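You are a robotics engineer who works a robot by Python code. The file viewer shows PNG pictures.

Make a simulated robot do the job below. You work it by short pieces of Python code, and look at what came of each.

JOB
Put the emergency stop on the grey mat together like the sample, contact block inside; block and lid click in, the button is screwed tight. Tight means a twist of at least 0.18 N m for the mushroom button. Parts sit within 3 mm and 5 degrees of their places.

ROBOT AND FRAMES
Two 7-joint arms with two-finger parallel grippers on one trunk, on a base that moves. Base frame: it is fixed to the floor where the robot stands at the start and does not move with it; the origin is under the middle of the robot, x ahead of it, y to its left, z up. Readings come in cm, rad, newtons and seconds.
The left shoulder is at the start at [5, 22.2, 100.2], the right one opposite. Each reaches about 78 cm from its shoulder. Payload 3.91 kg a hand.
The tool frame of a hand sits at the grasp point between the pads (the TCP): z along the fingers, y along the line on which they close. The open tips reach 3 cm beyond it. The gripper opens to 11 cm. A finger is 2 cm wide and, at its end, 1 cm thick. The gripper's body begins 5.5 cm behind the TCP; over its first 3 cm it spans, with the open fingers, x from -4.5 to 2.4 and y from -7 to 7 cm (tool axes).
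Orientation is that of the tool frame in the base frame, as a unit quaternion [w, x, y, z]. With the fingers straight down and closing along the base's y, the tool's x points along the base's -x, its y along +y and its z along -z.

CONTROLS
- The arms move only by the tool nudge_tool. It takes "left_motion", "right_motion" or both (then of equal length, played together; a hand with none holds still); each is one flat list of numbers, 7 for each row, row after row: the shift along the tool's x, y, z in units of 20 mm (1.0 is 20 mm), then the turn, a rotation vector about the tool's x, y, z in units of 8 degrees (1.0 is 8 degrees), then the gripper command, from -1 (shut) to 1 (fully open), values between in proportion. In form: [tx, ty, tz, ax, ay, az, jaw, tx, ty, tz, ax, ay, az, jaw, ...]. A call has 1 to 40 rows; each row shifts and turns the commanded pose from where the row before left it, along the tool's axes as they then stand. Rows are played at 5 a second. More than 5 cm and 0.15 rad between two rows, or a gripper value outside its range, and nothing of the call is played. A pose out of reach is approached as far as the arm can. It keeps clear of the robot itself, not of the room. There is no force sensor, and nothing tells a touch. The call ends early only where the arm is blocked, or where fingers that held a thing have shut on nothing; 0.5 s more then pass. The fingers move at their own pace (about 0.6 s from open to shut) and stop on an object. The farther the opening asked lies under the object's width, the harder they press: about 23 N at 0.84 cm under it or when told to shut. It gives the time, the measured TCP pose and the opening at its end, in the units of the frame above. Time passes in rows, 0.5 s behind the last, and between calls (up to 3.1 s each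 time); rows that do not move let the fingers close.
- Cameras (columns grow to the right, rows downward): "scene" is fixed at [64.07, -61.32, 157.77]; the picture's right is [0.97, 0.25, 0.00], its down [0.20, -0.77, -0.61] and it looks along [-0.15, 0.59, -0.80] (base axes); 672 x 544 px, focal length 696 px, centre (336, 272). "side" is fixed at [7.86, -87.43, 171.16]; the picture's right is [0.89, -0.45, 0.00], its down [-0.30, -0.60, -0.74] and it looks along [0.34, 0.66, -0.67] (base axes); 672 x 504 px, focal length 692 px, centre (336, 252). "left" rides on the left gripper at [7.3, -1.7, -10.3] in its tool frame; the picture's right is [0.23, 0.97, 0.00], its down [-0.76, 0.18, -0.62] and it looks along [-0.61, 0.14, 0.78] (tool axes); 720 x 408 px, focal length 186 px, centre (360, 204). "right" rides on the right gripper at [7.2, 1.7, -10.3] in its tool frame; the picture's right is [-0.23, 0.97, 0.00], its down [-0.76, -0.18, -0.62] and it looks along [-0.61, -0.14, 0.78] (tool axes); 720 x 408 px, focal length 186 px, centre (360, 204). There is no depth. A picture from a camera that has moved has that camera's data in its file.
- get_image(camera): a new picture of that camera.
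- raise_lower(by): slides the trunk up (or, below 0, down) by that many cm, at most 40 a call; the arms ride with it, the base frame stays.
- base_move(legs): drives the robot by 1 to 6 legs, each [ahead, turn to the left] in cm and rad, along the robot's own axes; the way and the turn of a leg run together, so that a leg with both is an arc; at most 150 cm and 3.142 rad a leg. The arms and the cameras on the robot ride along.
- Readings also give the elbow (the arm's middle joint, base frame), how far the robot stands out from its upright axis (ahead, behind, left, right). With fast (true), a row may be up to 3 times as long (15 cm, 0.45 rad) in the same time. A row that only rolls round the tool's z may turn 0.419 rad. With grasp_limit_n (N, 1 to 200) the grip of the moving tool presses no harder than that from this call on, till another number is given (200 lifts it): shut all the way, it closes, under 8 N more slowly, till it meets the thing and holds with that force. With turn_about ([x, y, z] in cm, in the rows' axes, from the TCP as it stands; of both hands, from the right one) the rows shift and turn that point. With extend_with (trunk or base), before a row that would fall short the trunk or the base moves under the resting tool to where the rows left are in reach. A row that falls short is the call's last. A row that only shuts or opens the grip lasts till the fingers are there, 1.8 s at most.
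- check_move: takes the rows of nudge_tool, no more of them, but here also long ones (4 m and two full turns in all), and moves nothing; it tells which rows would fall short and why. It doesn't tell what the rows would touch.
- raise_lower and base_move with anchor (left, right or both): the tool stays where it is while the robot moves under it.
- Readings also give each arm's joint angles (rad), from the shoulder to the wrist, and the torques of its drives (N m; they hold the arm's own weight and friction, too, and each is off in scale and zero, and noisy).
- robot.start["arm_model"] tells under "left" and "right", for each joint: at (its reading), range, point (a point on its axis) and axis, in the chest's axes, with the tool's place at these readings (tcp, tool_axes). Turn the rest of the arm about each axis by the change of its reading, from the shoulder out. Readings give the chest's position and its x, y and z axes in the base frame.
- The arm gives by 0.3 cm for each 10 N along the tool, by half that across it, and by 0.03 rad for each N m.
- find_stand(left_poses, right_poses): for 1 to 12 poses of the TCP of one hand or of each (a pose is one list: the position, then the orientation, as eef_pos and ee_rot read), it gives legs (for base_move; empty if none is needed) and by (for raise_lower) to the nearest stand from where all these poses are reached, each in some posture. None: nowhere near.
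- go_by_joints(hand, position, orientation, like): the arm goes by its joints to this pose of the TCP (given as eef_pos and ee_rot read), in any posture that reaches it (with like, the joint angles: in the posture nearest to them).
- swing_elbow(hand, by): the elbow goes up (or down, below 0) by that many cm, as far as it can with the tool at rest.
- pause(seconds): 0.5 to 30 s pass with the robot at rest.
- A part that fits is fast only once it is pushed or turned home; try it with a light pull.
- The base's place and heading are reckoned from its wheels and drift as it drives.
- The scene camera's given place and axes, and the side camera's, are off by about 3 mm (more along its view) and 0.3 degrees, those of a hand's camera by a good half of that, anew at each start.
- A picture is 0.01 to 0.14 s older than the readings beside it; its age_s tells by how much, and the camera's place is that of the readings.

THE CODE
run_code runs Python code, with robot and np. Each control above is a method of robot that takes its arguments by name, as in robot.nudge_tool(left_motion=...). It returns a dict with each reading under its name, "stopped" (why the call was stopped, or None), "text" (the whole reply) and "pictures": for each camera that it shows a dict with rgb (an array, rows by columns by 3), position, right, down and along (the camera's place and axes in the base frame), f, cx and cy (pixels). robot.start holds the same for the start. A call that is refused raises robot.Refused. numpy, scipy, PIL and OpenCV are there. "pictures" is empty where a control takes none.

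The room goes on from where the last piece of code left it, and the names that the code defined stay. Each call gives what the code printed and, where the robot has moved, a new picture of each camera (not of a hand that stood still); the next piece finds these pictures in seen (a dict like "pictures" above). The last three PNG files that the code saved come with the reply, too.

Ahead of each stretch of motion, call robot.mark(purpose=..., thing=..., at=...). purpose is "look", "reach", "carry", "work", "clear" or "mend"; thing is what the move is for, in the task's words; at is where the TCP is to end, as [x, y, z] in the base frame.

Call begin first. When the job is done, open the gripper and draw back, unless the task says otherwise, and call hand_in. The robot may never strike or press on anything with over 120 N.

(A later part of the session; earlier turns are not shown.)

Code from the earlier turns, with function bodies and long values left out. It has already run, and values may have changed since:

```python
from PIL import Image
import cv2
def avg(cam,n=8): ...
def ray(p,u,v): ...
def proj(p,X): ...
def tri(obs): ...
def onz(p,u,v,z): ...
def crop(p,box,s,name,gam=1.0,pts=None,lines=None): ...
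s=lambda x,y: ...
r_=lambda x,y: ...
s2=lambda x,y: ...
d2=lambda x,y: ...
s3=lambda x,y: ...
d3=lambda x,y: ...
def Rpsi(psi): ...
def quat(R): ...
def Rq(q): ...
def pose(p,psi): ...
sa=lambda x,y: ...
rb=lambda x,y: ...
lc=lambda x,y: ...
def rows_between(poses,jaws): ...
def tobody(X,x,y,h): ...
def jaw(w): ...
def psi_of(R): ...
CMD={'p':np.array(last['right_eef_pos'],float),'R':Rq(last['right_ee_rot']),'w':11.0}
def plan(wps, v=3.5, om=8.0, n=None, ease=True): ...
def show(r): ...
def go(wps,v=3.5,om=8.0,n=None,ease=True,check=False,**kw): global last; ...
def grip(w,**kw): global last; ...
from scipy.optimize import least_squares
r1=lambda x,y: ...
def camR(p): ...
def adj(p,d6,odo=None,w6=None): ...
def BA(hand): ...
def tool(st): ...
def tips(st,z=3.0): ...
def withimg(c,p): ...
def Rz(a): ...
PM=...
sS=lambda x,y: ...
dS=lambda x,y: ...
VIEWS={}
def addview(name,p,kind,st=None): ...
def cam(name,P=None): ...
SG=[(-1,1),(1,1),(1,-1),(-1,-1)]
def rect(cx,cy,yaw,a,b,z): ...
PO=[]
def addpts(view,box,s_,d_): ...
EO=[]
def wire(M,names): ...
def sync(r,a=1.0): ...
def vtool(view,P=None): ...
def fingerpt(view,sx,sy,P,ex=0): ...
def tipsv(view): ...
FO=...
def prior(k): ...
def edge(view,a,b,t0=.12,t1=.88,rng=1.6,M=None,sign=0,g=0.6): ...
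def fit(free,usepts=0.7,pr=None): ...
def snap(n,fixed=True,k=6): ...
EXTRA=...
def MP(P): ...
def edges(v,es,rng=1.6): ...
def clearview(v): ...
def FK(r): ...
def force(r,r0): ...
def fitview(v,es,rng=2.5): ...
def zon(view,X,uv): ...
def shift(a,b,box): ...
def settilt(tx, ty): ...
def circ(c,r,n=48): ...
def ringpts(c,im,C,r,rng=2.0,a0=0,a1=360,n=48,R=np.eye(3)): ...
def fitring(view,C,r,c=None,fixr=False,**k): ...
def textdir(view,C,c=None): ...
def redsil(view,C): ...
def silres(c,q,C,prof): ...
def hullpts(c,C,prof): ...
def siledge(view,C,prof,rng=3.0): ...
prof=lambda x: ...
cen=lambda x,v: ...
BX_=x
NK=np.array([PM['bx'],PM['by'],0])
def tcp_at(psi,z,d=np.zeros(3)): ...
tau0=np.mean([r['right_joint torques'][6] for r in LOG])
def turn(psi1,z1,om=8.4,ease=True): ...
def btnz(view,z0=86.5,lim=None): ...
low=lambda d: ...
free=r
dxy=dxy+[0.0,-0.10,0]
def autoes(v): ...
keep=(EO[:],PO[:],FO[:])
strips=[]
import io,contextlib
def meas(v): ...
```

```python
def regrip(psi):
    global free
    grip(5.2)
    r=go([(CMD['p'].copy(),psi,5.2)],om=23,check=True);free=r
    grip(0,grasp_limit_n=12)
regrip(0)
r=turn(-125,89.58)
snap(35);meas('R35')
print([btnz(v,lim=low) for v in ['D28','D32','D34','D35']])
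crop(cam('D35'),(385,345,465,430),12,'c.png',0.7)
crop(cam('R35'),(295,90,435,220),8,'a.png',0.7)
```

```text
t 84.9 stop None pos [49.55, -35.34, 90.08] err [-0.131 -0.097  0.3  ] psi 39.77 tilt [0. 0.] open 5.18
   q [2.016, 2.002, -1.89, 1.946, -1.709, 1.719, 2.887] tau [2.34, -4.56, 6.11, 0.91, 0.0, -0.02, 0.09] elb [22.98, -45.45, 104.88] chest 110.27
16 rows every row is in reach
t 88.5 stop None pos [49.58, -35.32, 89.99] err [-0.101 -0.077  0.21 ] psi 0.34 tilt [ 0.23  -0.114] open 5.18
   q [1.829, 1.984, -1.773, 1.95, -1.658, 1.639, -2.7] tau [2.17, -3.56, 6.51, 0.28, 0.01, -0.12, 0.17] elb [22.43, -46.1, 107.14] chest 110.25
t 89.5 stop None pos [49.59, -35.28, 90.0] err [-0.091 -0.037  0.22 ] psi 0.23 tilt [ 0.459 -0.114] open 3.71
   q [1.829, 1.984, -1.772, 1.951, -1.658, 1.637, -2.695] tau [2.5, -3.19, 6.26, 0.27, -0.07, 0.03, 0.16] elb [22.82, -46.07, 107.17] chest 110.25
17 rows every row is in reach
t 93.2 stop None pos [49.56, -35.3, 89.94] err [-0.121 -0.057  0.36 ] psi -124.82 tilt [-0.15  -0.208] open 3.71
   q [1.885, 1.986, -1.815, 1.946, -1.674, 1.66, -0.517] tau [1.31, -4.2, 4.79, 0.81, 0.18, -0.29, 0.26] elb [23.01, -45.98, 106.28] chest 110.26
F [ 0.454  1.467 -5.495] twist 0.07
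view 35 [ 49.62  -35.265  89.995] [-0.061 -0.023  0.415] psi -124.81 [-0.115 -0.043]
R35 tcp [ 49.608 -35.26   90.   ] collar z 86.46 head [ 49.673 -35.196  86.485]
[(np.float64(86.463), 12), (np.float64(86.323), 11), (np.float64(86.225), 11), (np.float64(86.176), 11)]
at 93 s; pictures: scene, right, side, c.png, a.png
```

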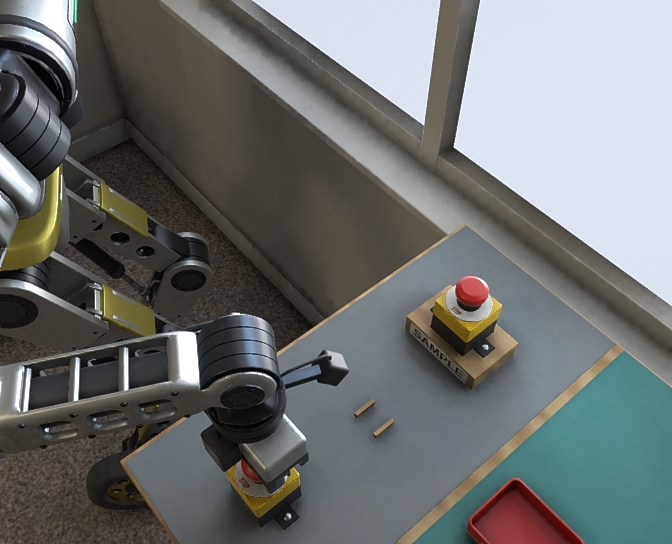

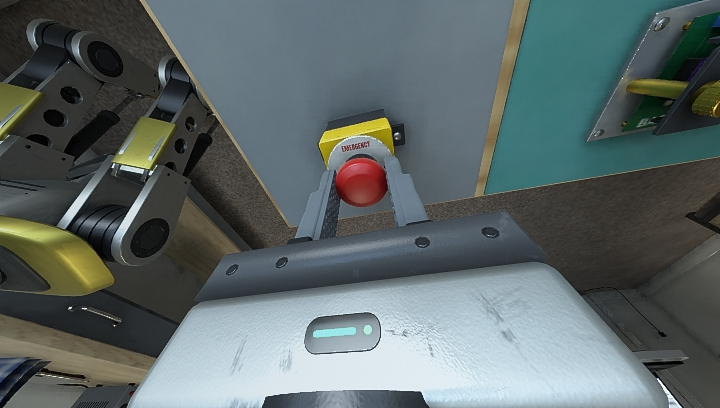

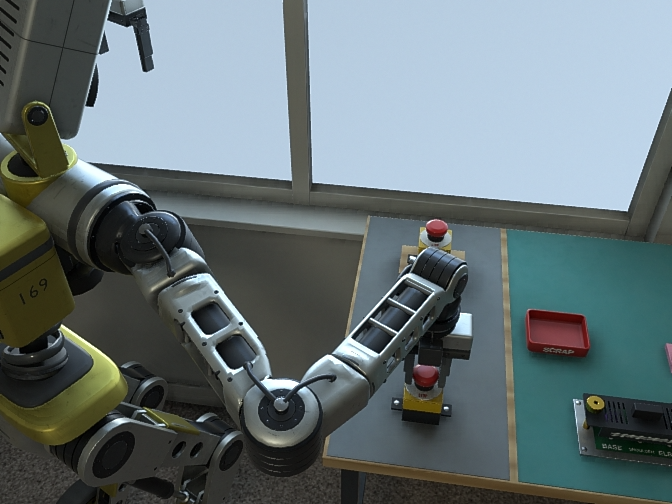

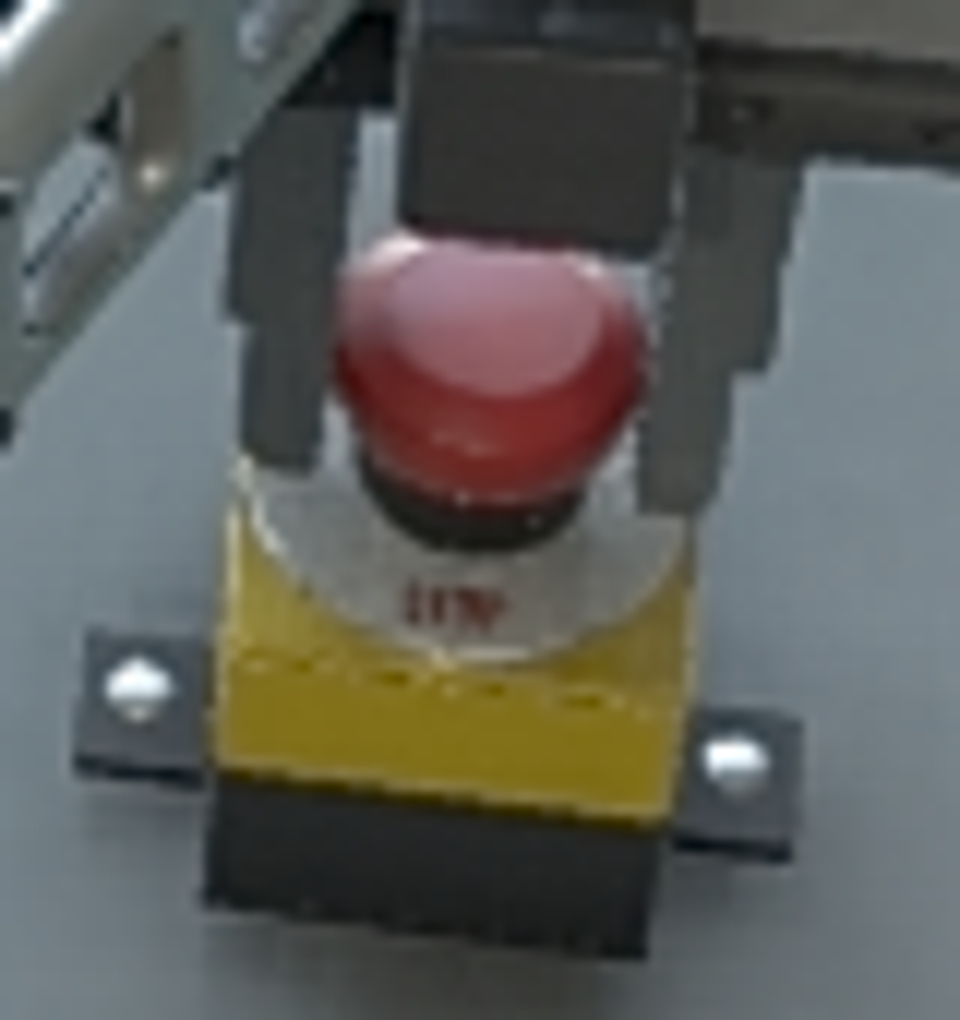

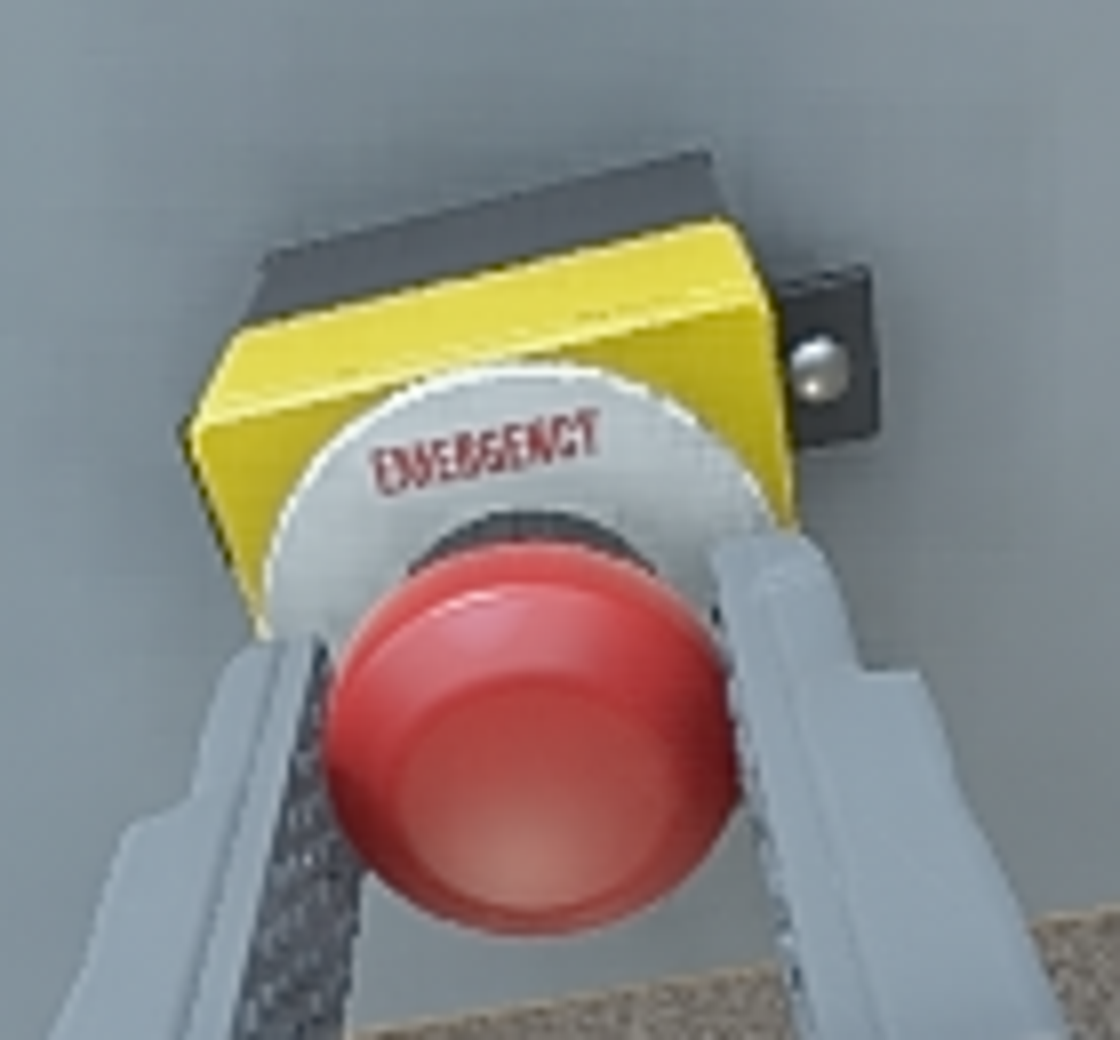

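```python
r=turn(-225,89.55)
snap(36);meas('R36')
crop(cam('R36'),(295,90,435,220),8,'a.png',0.7)
```

```text
14 rows every row is in reach
t 96.3 stop None pos [49.52, -35.33, 89.92] err [-0.161 -0.087  0.37 ] psi 135.33 tilt [ 0. -0.] open 3.71
   q [1.951, 1.995, -1.857, 1.946, -1.691, 1.686, 1.222] tau [2.2, -4.72, 6.56, 0.52, 0.02, -0.14, 0.25] elb [22.78, -45.5, 105.72] chest 110.36
F [0.158 0.327 0.709] twist 0.06
view 36 [ 49.652 -35.311  89.997] [-0.028 -0.069  0.447] psi 135.43 [ 0.074 -0.069]
R36 tcp [ 49.611 -35.285  90.003] collar z 86.45 head [ 49.615 -35.185  86.369]
at 96 s; pictures: scene, right, side, a.png
```

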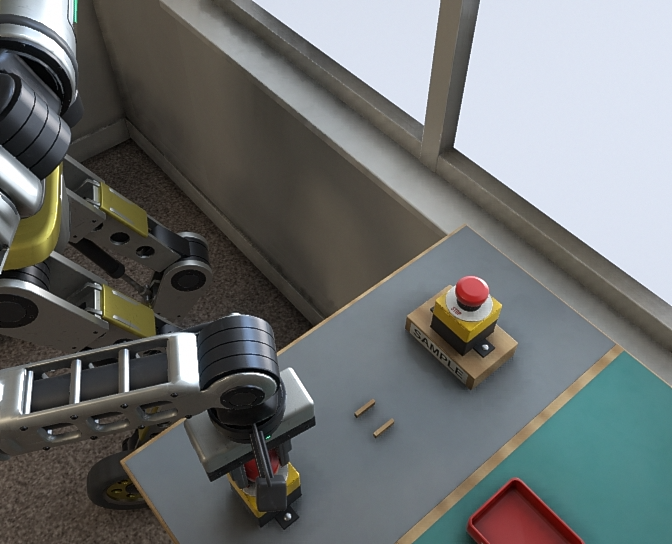

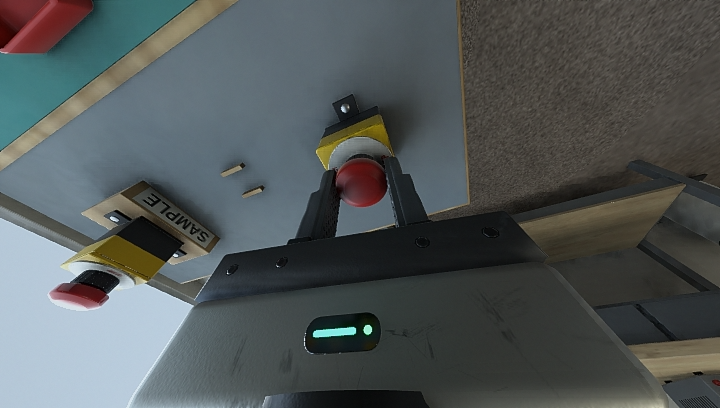

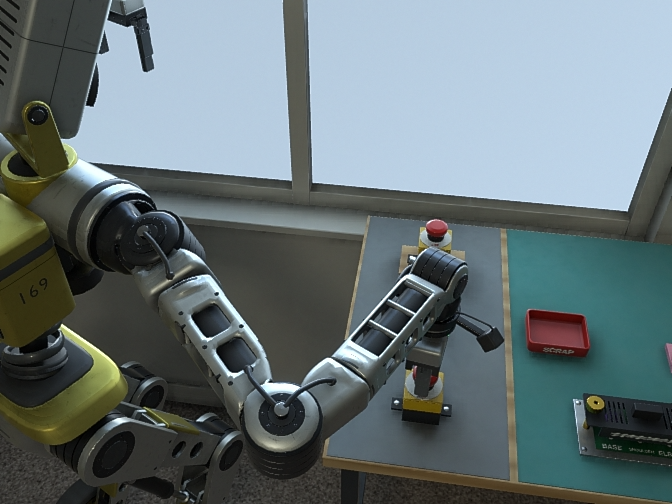

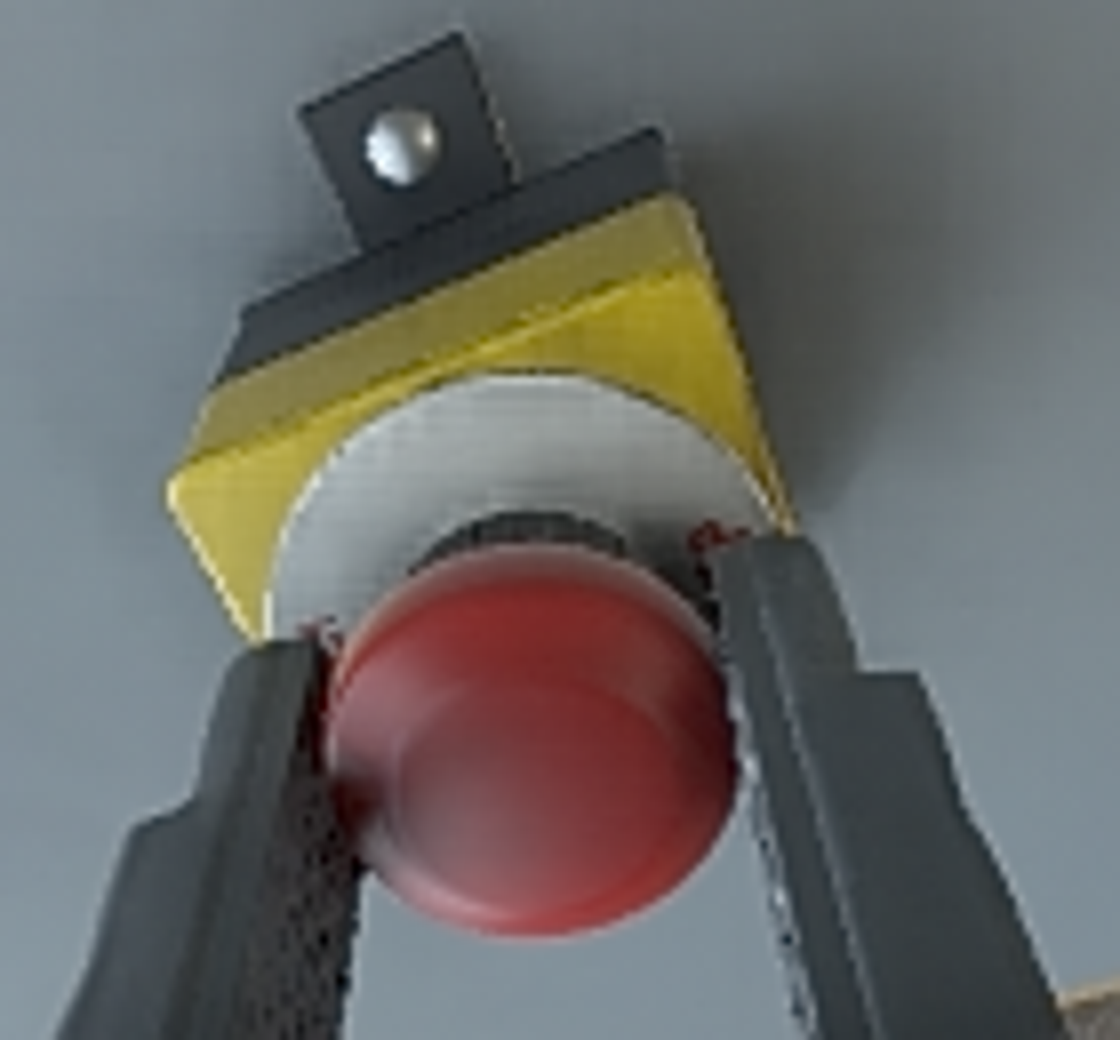

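```python
PM.update(sx=67.67,sy=-9.93,sz=3.0)
EXTRA['st']=lambda P:rect(P['sx'],P['sy'],P['byaw'],P['la'],P['la'],P['z0']+P['lh']+P['zl']+P['sz'])
EXTRA['sm']=lambda P:rect(P['sx'],P['sy'],P['byaw'],P['la'],P['la'],P['z0']+P['lb']+P['zl']+P['sz'])
EXTRA['sb']=lambda P:rect(P['sx'],P['sy'],P['byaw'],P['ba'],P['ba'],P['z0']+P['sz'])
keep=(EO[:],PO[:],FO[:]);PO[:]=[];FO[:]=[]
for rg in (2.5,1.5):
    EO[:]=[]
    edges('D35',['sm2 sm3','sb2 sb3','sm2 st2','sm3 st3','sb3 sm3 0.05 0.4'],rg);edges('S35',['sm2 sm3','sm1 sm2','sb2 sb3','sm1 st1','sm3 st3'],rg)
    fit(['sx','sy','sz'])
EO[:],PO[:],FO[:]=keep
def hz(view,xy,z0,lim):
    x=BX_;C=np.array([xy[0],xy[1],z0]);c=cam(view)
    q=siledge(view,C,prof(x));q0=proj(c,C+[0,0,2.2]);q=q[lim(q-q0)]
    a=least_squares(lambda y:silres(c,q,[C[0],C[1],y[0]],prof(x)),[z0],loss='soft_l1',f_scale=.3).x[0]
    az=np.degrees(np.arctan2(c['position'][1]-xy[1],c['position'][0]-xy[0]));z=z0
    for it in range(2):
        q=ringpts(c,VIEWS[view]['im'],np.array([xy[0],xy[1],z]),1.5,rng=2.2,a0=az-35,a1=az+35,n=20)
        z=least_squares(lambda y:[np.linalg.norm(onz(c,u,w,y[0])[:2]-C[:2])-1.5 for u,w in q],[z],loss='soft_l1',f_scale=.02).x[0]
    q=ringpts(c,VIEWS[view]['im'],np.array([xy[0],xy[1],z0+2.9]),1.25,rng=2.0,a0=az-45,a1=az+45,n=20)
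    t=least_squares(lambda y:[np.linalg.norm(onz(c,u,w,y[0])[:2]-C[:2])-1.25 for u,w in q],[z0+2.9],loss='soft_l1',f_scale=.02).x[0]
    return np.array([a,z,t])
print('sample',hz('D35',(PM['sx'],PM['sy']),86.3+PM['sz'],low)-PM['sz'])
for v in ['D28','D30','D32','D34','D35']: print(v,hz(v,NK,86.35,low))
crop(cam('R36'),(35,205,195,325),9,'a.png',0.6)
```

```text
no edge D35 sb3 sm3
cost 33.7 sx=67.62(0.02) sy=-10.13(0.07) sz=3.23(0.10)
no edge D35 sb3 sm3
cost 15.5 sx=67.62(0.02) sy=-10.08(0.05) sz=3.16(0.08)
sample [86.291 86.281 89.089]
D28 [86.463 86.697 89.624]
D30 [86.296 86.518 89.453]
D32 [86.321 86.514 89.461]
D34 [86.225 86.446 89.384]
D35 [86.178 86.381 89.316]
at 96 s; pictures: a.png
```

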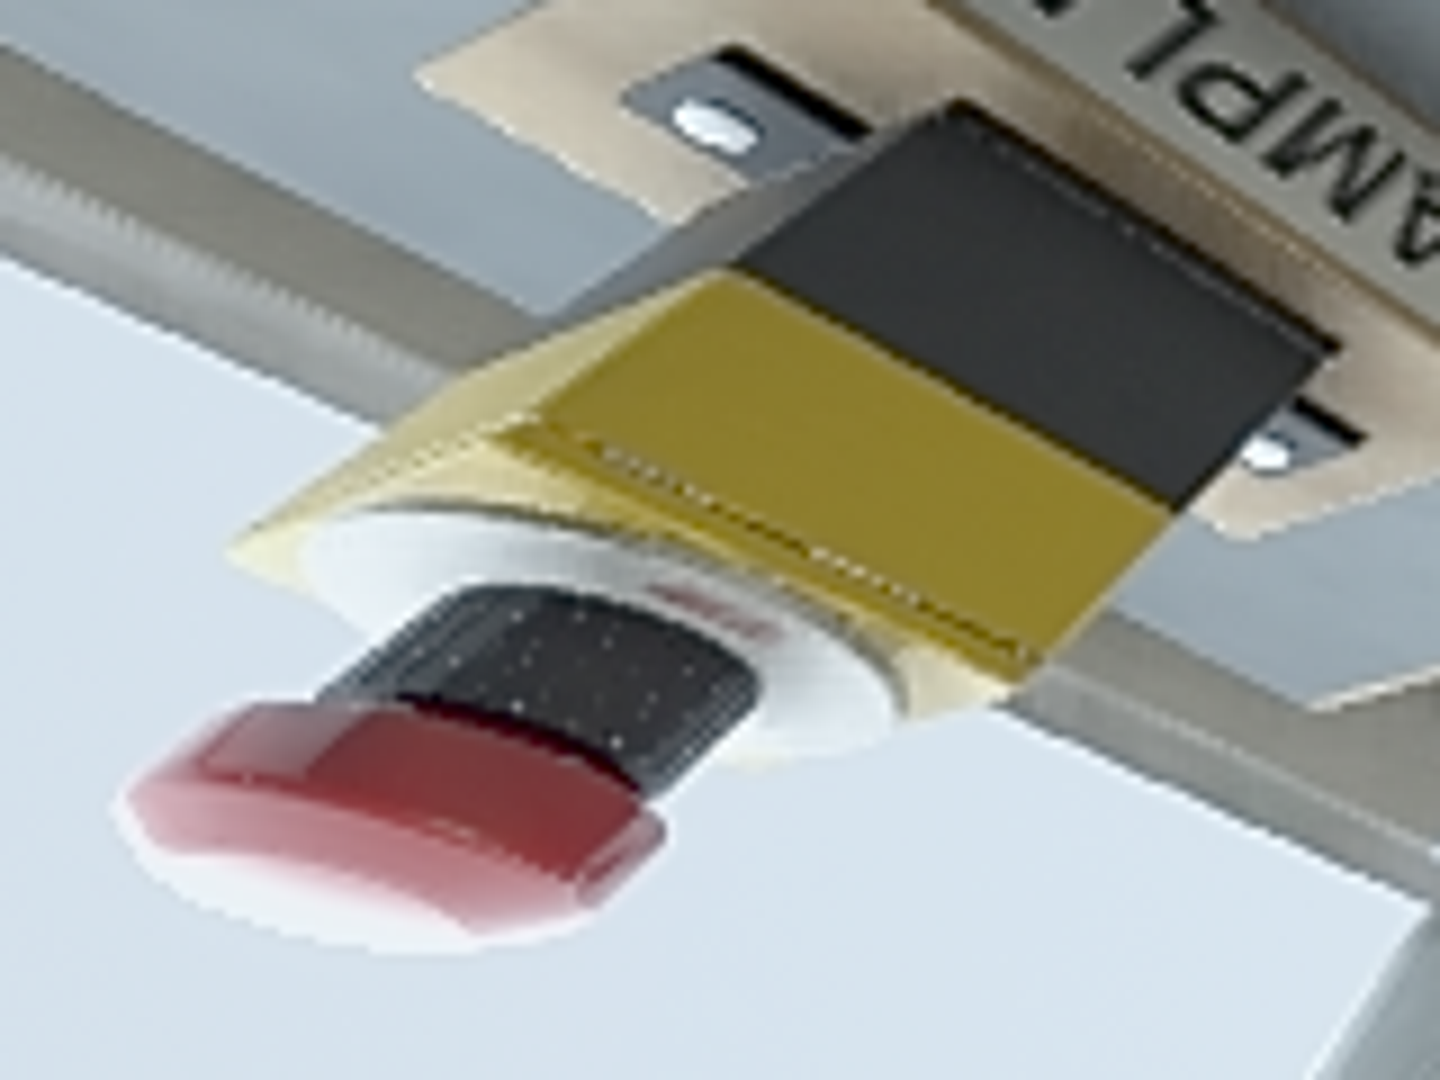

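```python
r=turn(-322,89.42)
snap(37);meas('R37');print(hz('D37',NK,86.3,low))
crop(cam('D37'),(385,345,465,430),12,'c.png',0.7)
crop(cam('R37'),(295,90,435,220),8,'a.png',0.7)
```

```text
14 rows every row is in reach
t 99.5 stop None pos [49.57, -35.33, 89.88] err [-0.111 -0.087  0.46 ] psi 38.07 tilt [-0.108 -0.037] open 3.71
   q [1.986, 1.995, -1.88, 1.941, -1.7, 1.702, 2.915] tau [1.75, -5.13, 5.74, 0.06, -0.51, -0.59, 0.26] elb [23.09, -45.87, 105.6] chest 110.26
F [ 3.494 -1.01  -3.67 ] twist 0.07
view 37 [ 49.525 -35.357  89.998] [-0.156 -0.115  0.578] psi 38.15 [-0.111 -0.177]
R37 tcp [ 49.57  -35.29   90.015] collar z 86.36 head [ 49.515 -35.285  86.502]
[86.079 86.287 89.24 ]
at 99 s; pictures: scene, right, side, c.png, a.png
```

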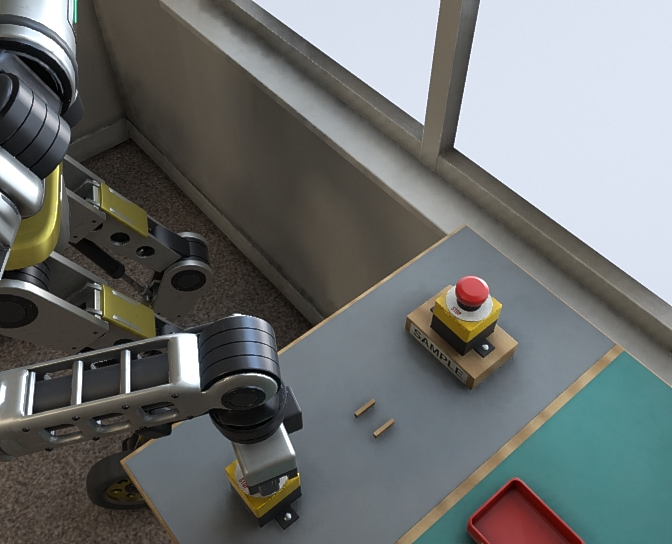

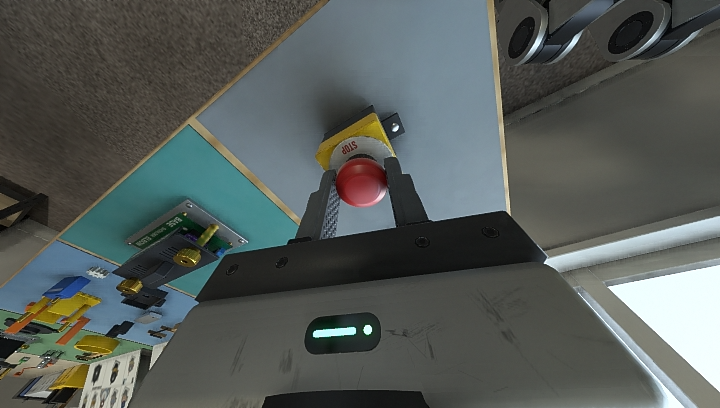

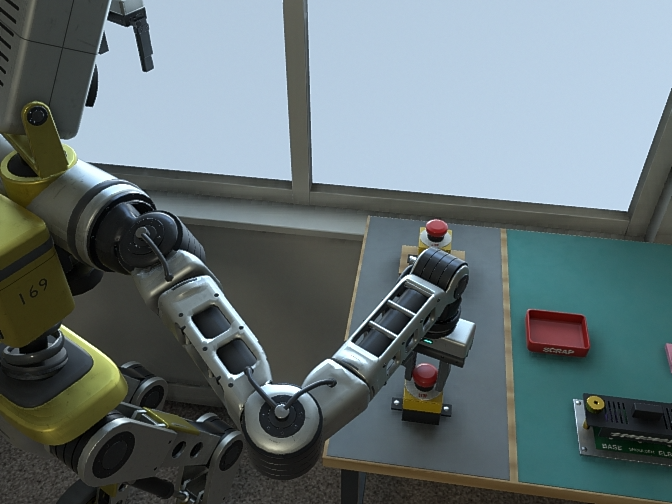

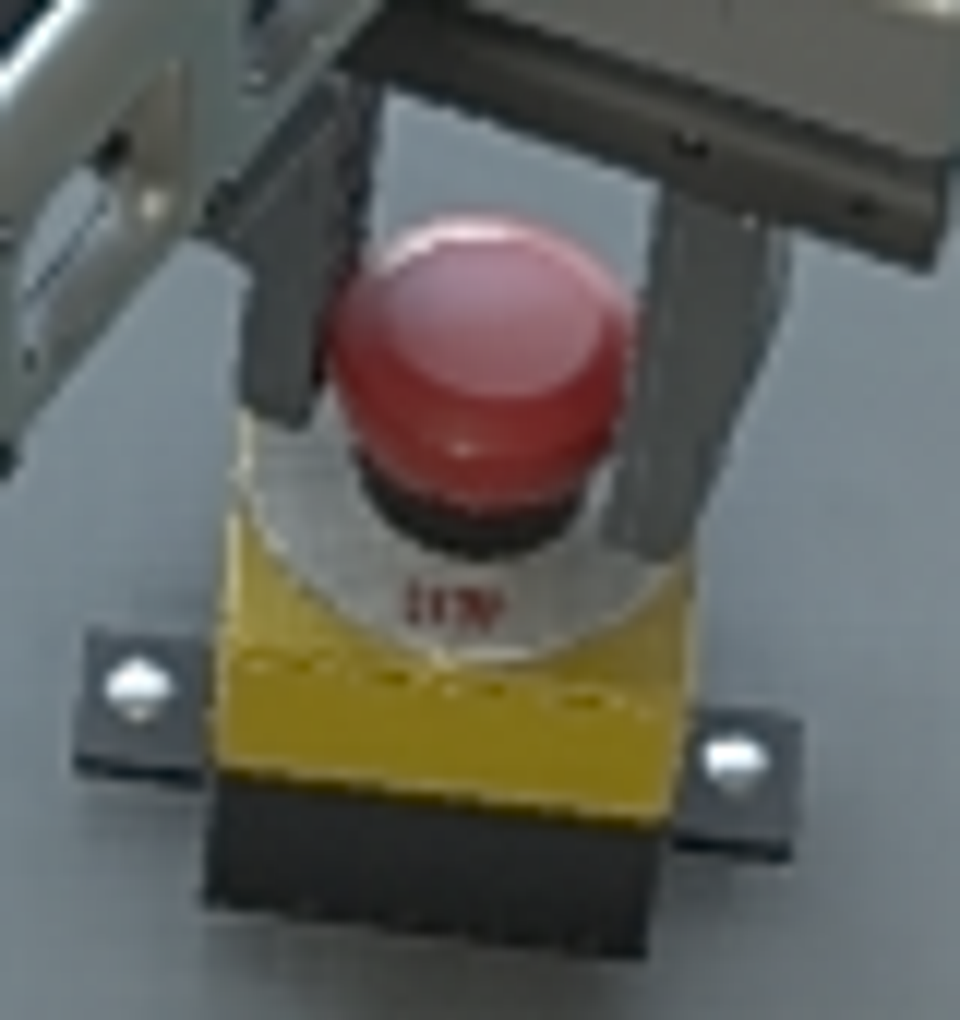

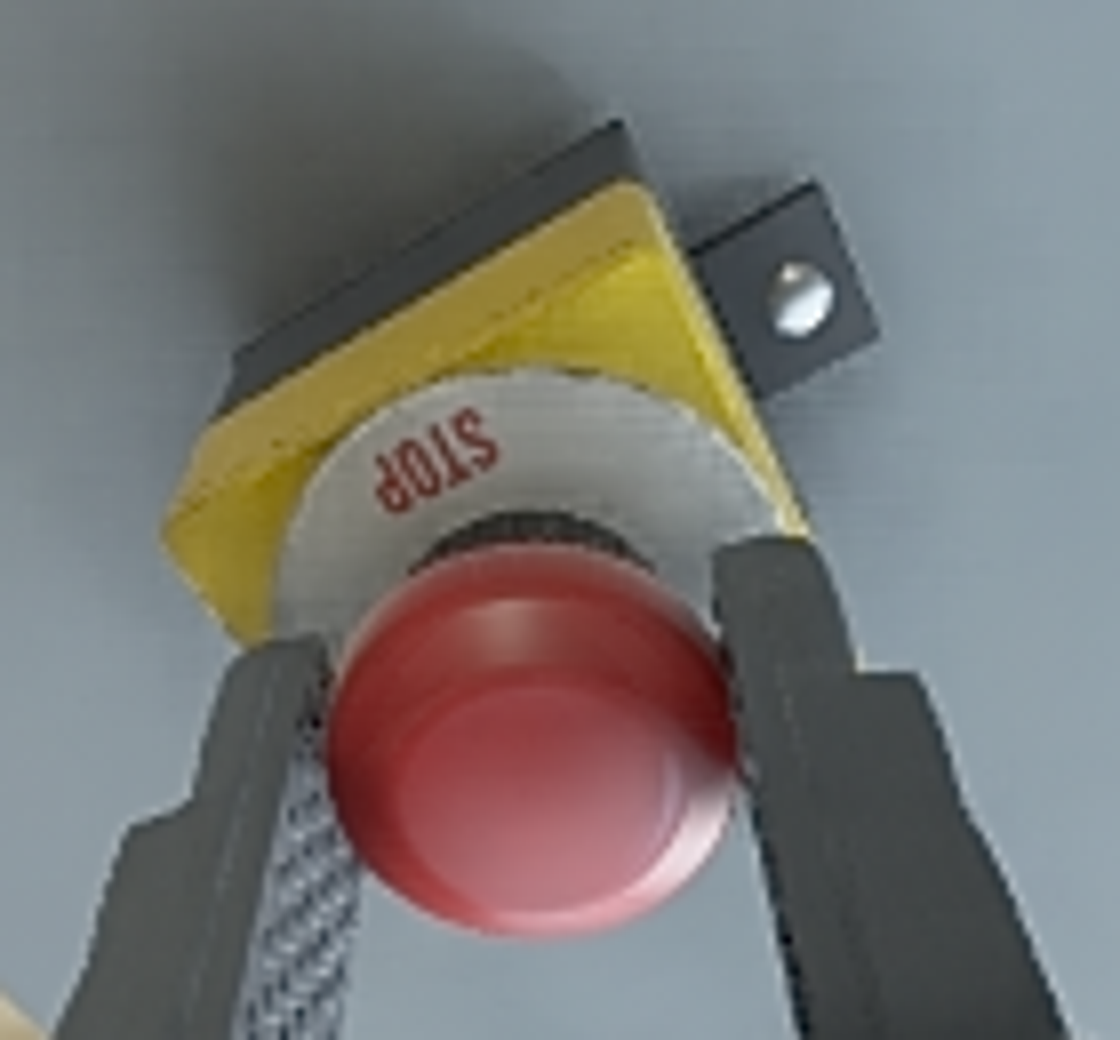

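```python
regrip(-50)
r=turn(-125,89.33)
snap(38);meas('R38');print(hz('D38',NK,86.3,low))
crop(cam('D38'),(385,345,465,430),12,'c.png',0.7)
crop(cam('R38'),(295,90,435,220),8,'a.png',0.7)
```

```text
t 100.1 stop None pos [49.68, -35.33, 89.76] err [-0.001 -0.087  0.34 ] psi 37.92 tilt [0. 0.] open 5.28
   q [1.984, 1.993, -1.883, 1.936, -1.702, 1.695, 2.915] tau [2.06, -4.84, 6.42, 0.65, 0.03, 0.03, 0.16] elb [22.82, -45.97, 105.63] chest 110.18
14 rows every row is in reach
t 103.2 stop None pos [49.55, -35.34, 89.77] err [-0.131 -0.097  0.35 ] psi -49.65 tilt [0.256 0.008] open 5.28
   q [1.838, 1.988, -1.787, 1.951, -1.662, 1.634, -1.827] tau [2.01, -2.78, 6.37, 0.37, 0.03, -0.03, 0.14] elb [22.48, -46.15, 107.01] chest 110.12
t 104.2 stop None pos [49.58, -35.33, 89.77] err [-0.101 -0.087  0.35 ] psi -49.65 tilt [0.048 0.104] open 3.78
   q [1.836, 1.984, -1.785, 1.946, -1.658, 1.634, -1.829] tau [2.12, -2.39, 6.23, 1.03, -0.03, 0.04, 0.2] elb [22.69, -45.72, 106.67] chest 110.13
11 rows every row is in reach
t 106.8 stop None pos [49.59, -35.33, 89.74] err [-0.091 -0.087  0.41 ] psi -124.72 tilt [ 0.053 -0.101] open 3.78
   q [1.861, 1.986, -1.806, 1.946, -1.669, 1.642, -0.518] tau [2.2, -2.97, 6.68, -0.56, -0.58, 0.04, 0.26] elb [22.79, -45.89, 106.73] chest 110.22
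F [ 1.151 -2.95   0.639] twist 0.07
view 38 [ 49.557 -35.208  89.697] [-0.124  0.035  0.367] psi -124.73 [ 0.051 -0.017]
R38 tcp [ 49.617 -35.23   89.673] collar z 86.31 head [ 49.67  -35.185  86.365]
[86.039 86.259 89.21 ]
at 107 s; pictures: scene, right, side, c.png, a.png
```

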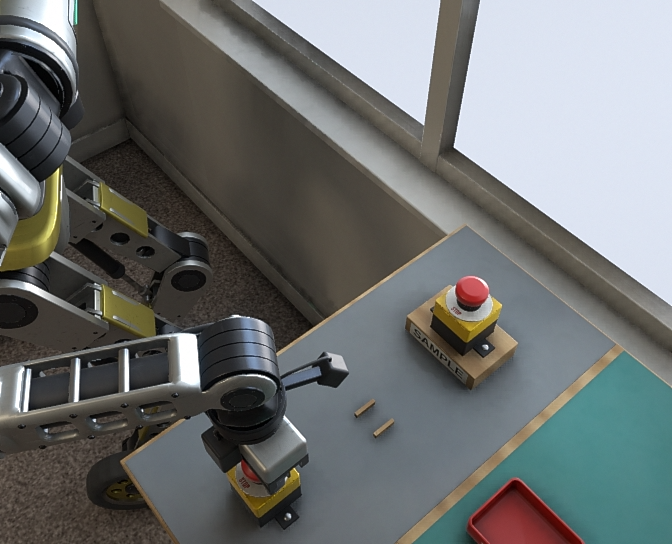

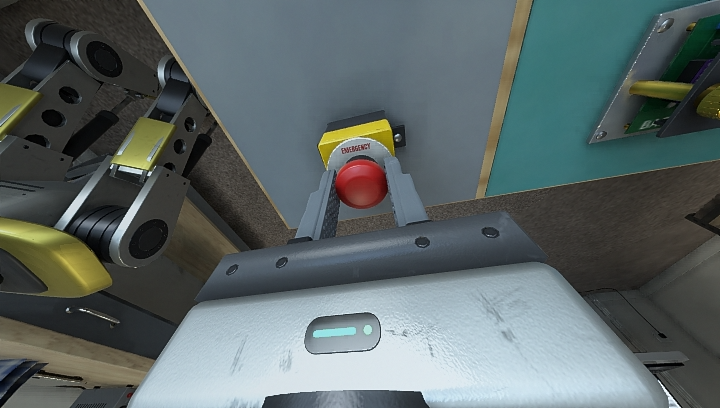

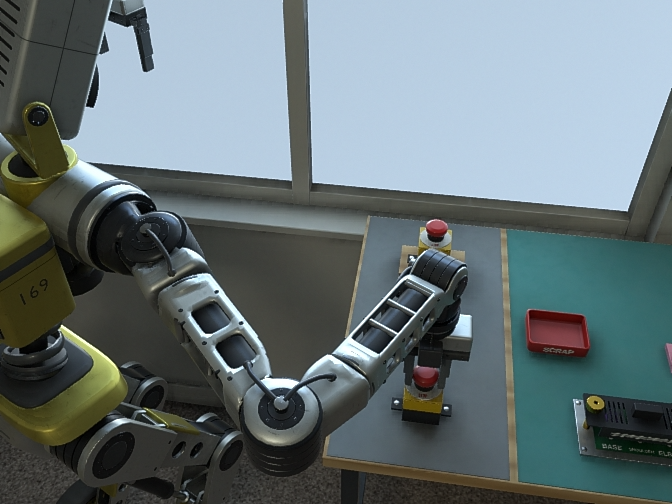

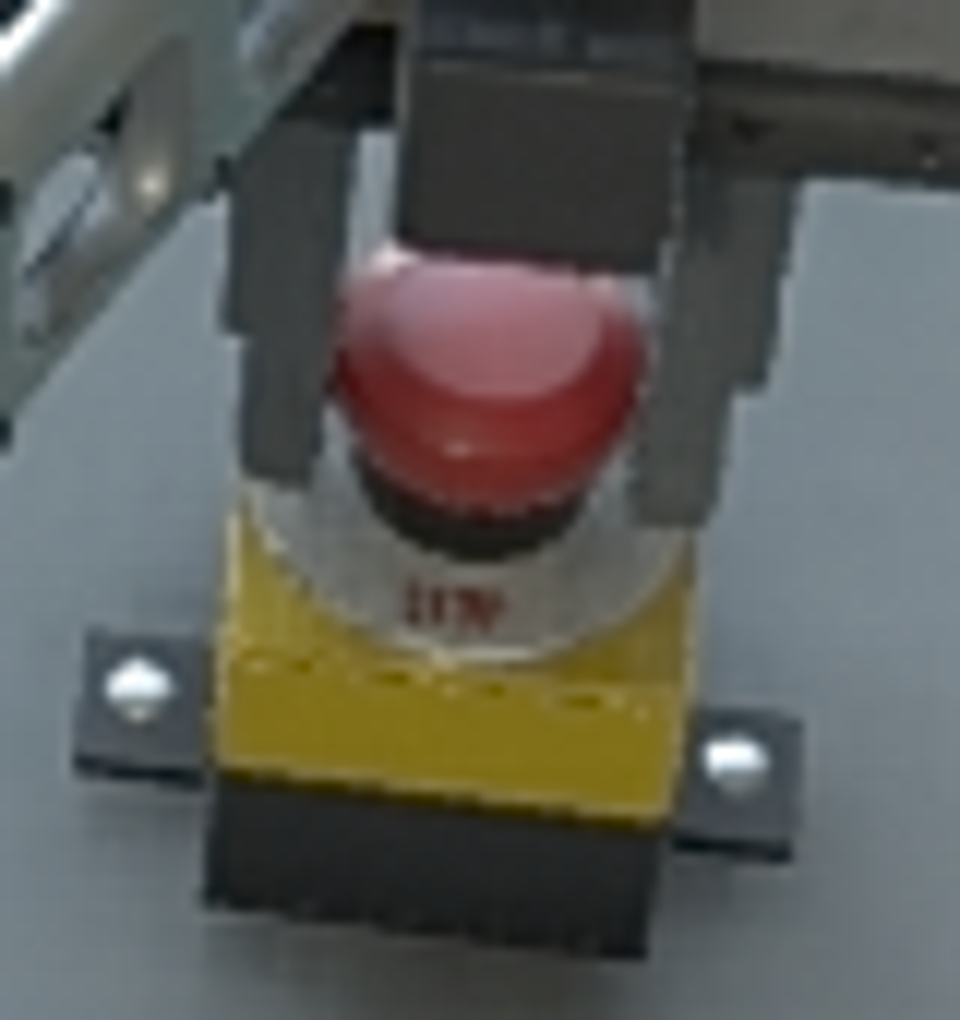

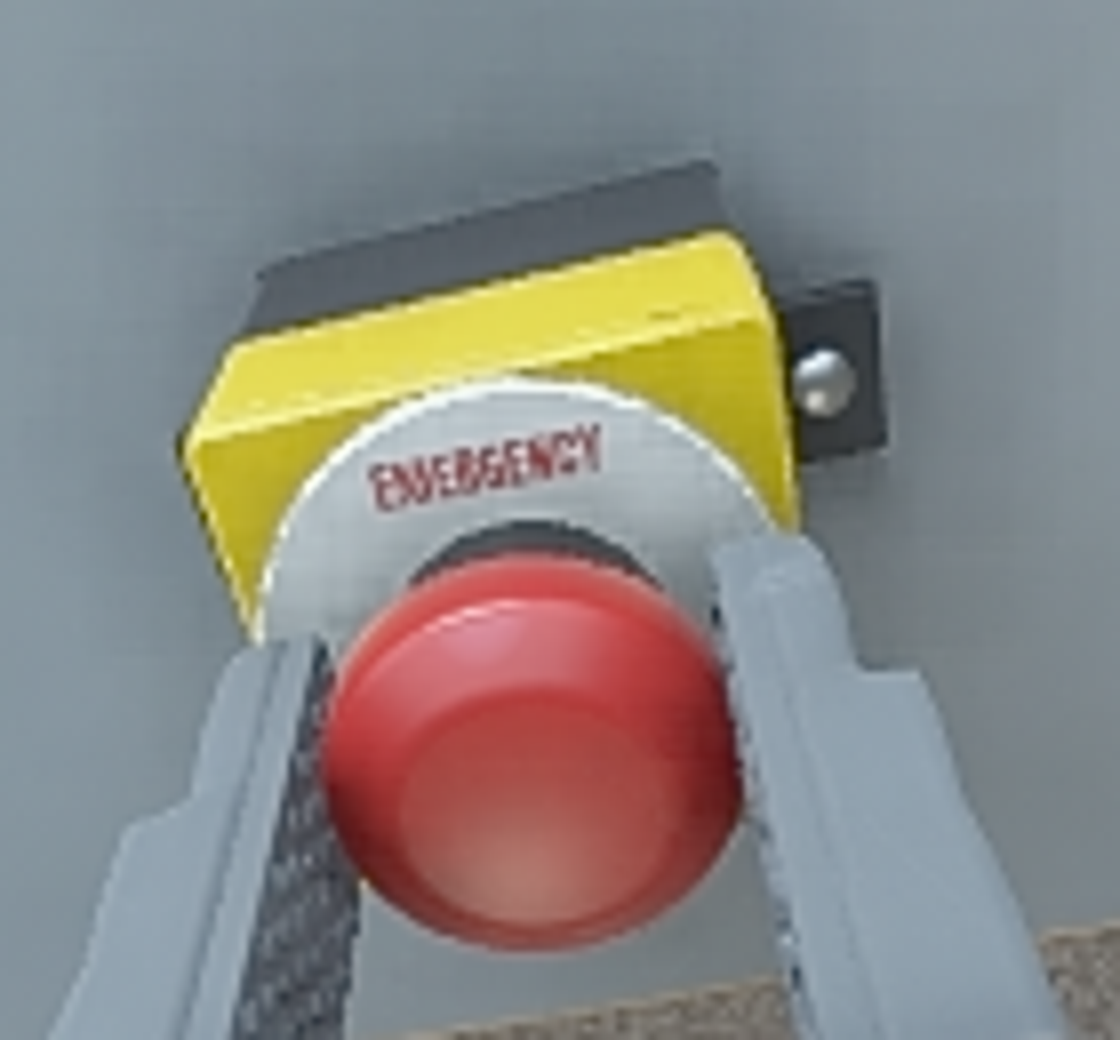

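```python
for a in (-175,-225,-275,-322):
    r=turn(a,CMD['p'][2]-0.04)
    if r is None or r['stopped'] or r['right_joint torques'][6]-tau0>0.17: break
snap(39);meas('R39')
crop(cam('D39'),(385,345,465,430),12,'c.png',0.7)
crop(cam('R39'),(295,90,435,220),8,'a.png',0.7)
```

```text
8 rows every row is in reach
t 108.9 stop None pos [49.59, -35.32, 89.72] err [-0.091 -0.077  0.43 ] psi -174.61 tilt [ 0.12  -0.109] open 3.78
   q [1.904, 1.99, -1.833, 1.948, -1.681, 1.66, 0.353] tau [1.62, -3.48, 5.92, 0.52, 0.19, -0.18, 0.35] elb [22.89, -45.73, 106.31] chest 110.22
F [ 0.41   1.159 -1.685] twist 0.16
8 rows every row is in reach
t 110.8 stop None pos [49.59, -35.13, 89.63] err [-0.091  0.113  0.38 ] psi 135.59 tilt [ 0. -0.] open 3.78
   q [1.932, 1.993, -1.855, 1.944, -1.689, 1.667, 1.216] tau [2.12, -3.6, 6.71, 0.04, -0.35, 0.09, 0.5] elb [22.68, -45.77, 106.13] chest 110.3
F [ 0.384 -1.842  1.44 ] twist 0.31
view 39 [ 49.59  -35.302  89.687] [-0.091 -0.06   0.437] psi 135.54 [0.07 0.02]
R39 tcp [ 49.6   -35.311  89.674] collar z 86.31 head [ 49.609 -35.234  86.299]
at 111 s; pictures: scene, right, side, c.png, a.png
```

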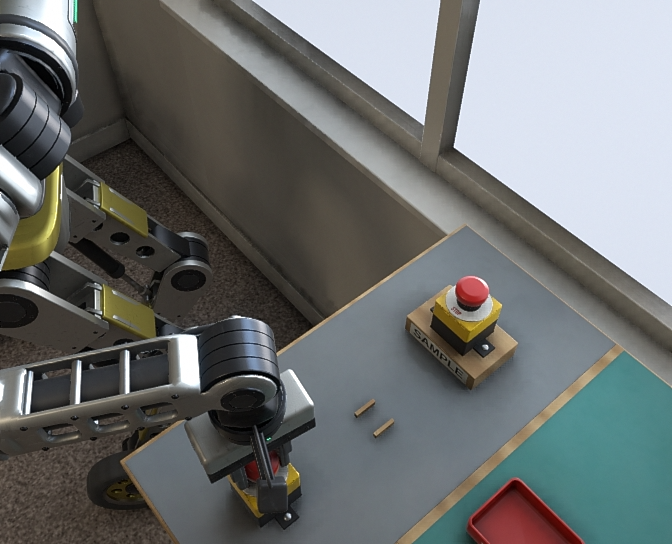

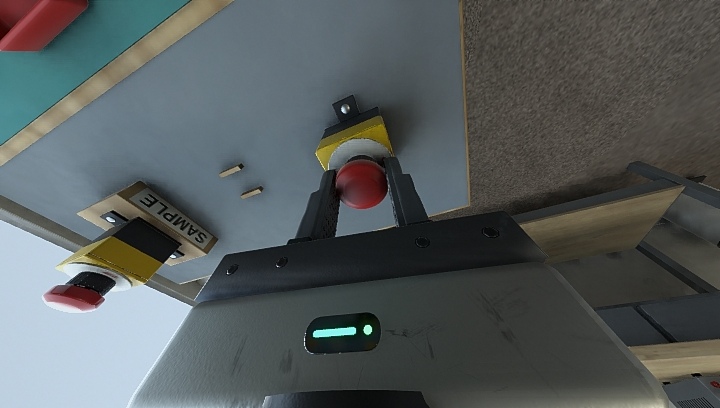

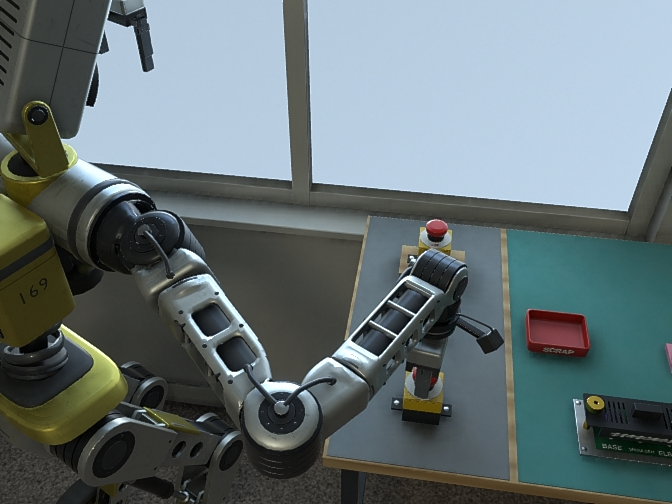

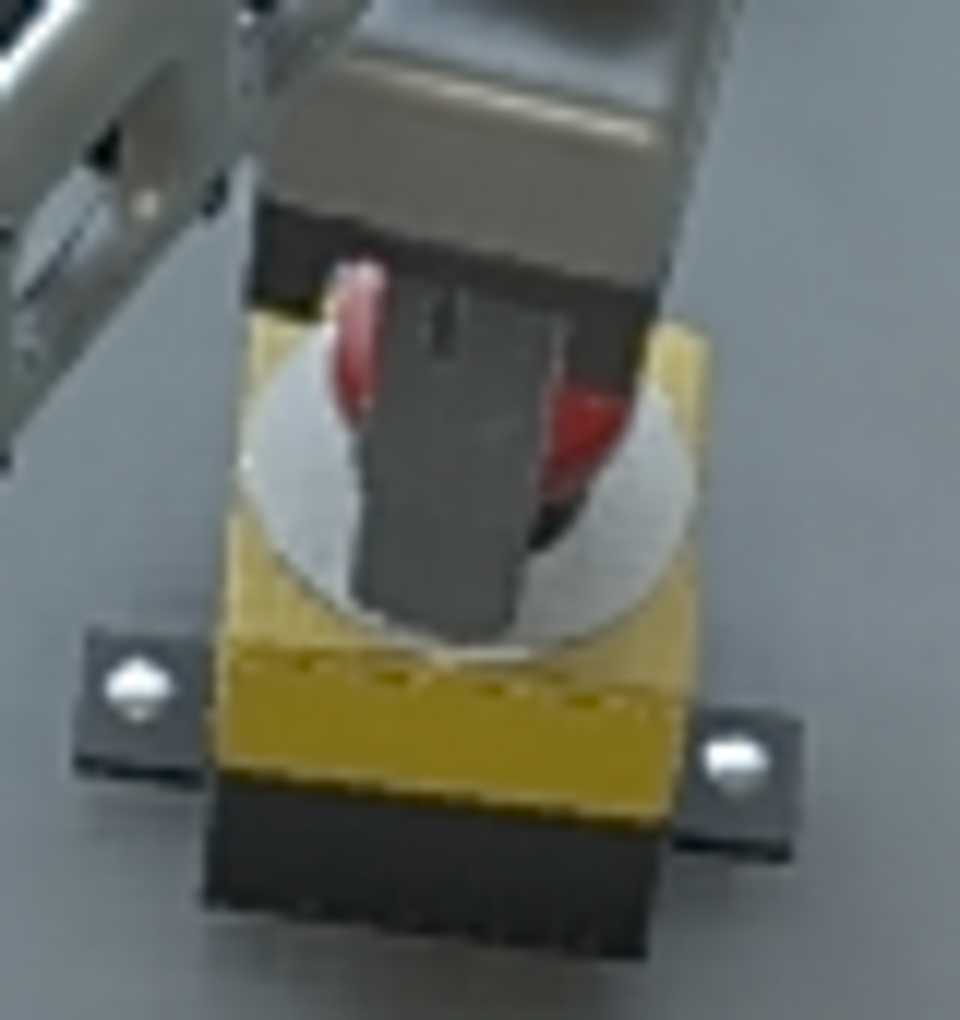

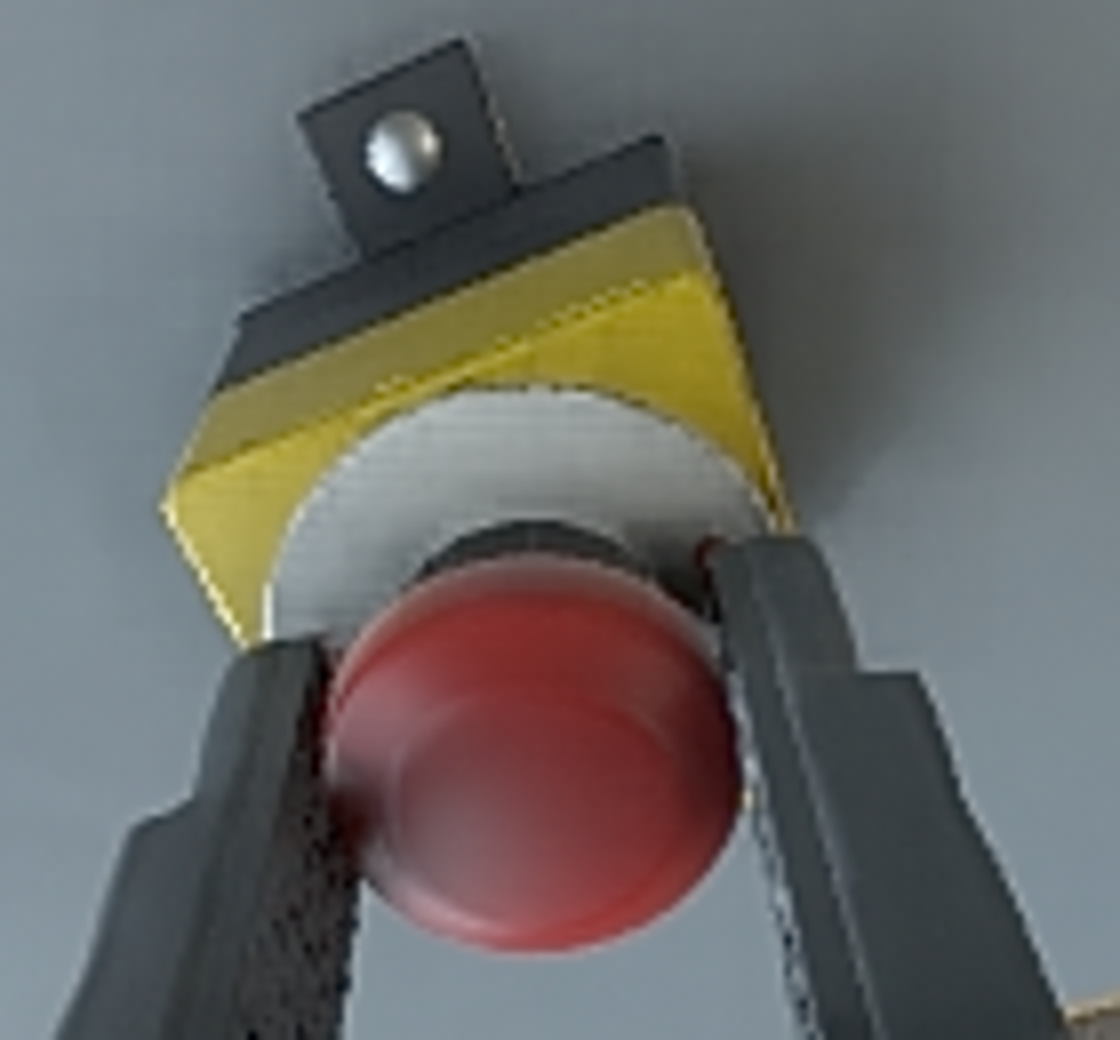

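```python
ts=[robot.pause(seconds=0.5)['right_joint torques'][6]-tau0 for i in range(4)];print(ts,np.mean(ts))
```

```text
[np.float64(0.17424242424242423), np.float64(0.18424242424242424), np.float64(0.16424242424242422), np.float64(0.15424242424242426)] 0.16924242424242425
at 113 s; pictures: scene, side
```

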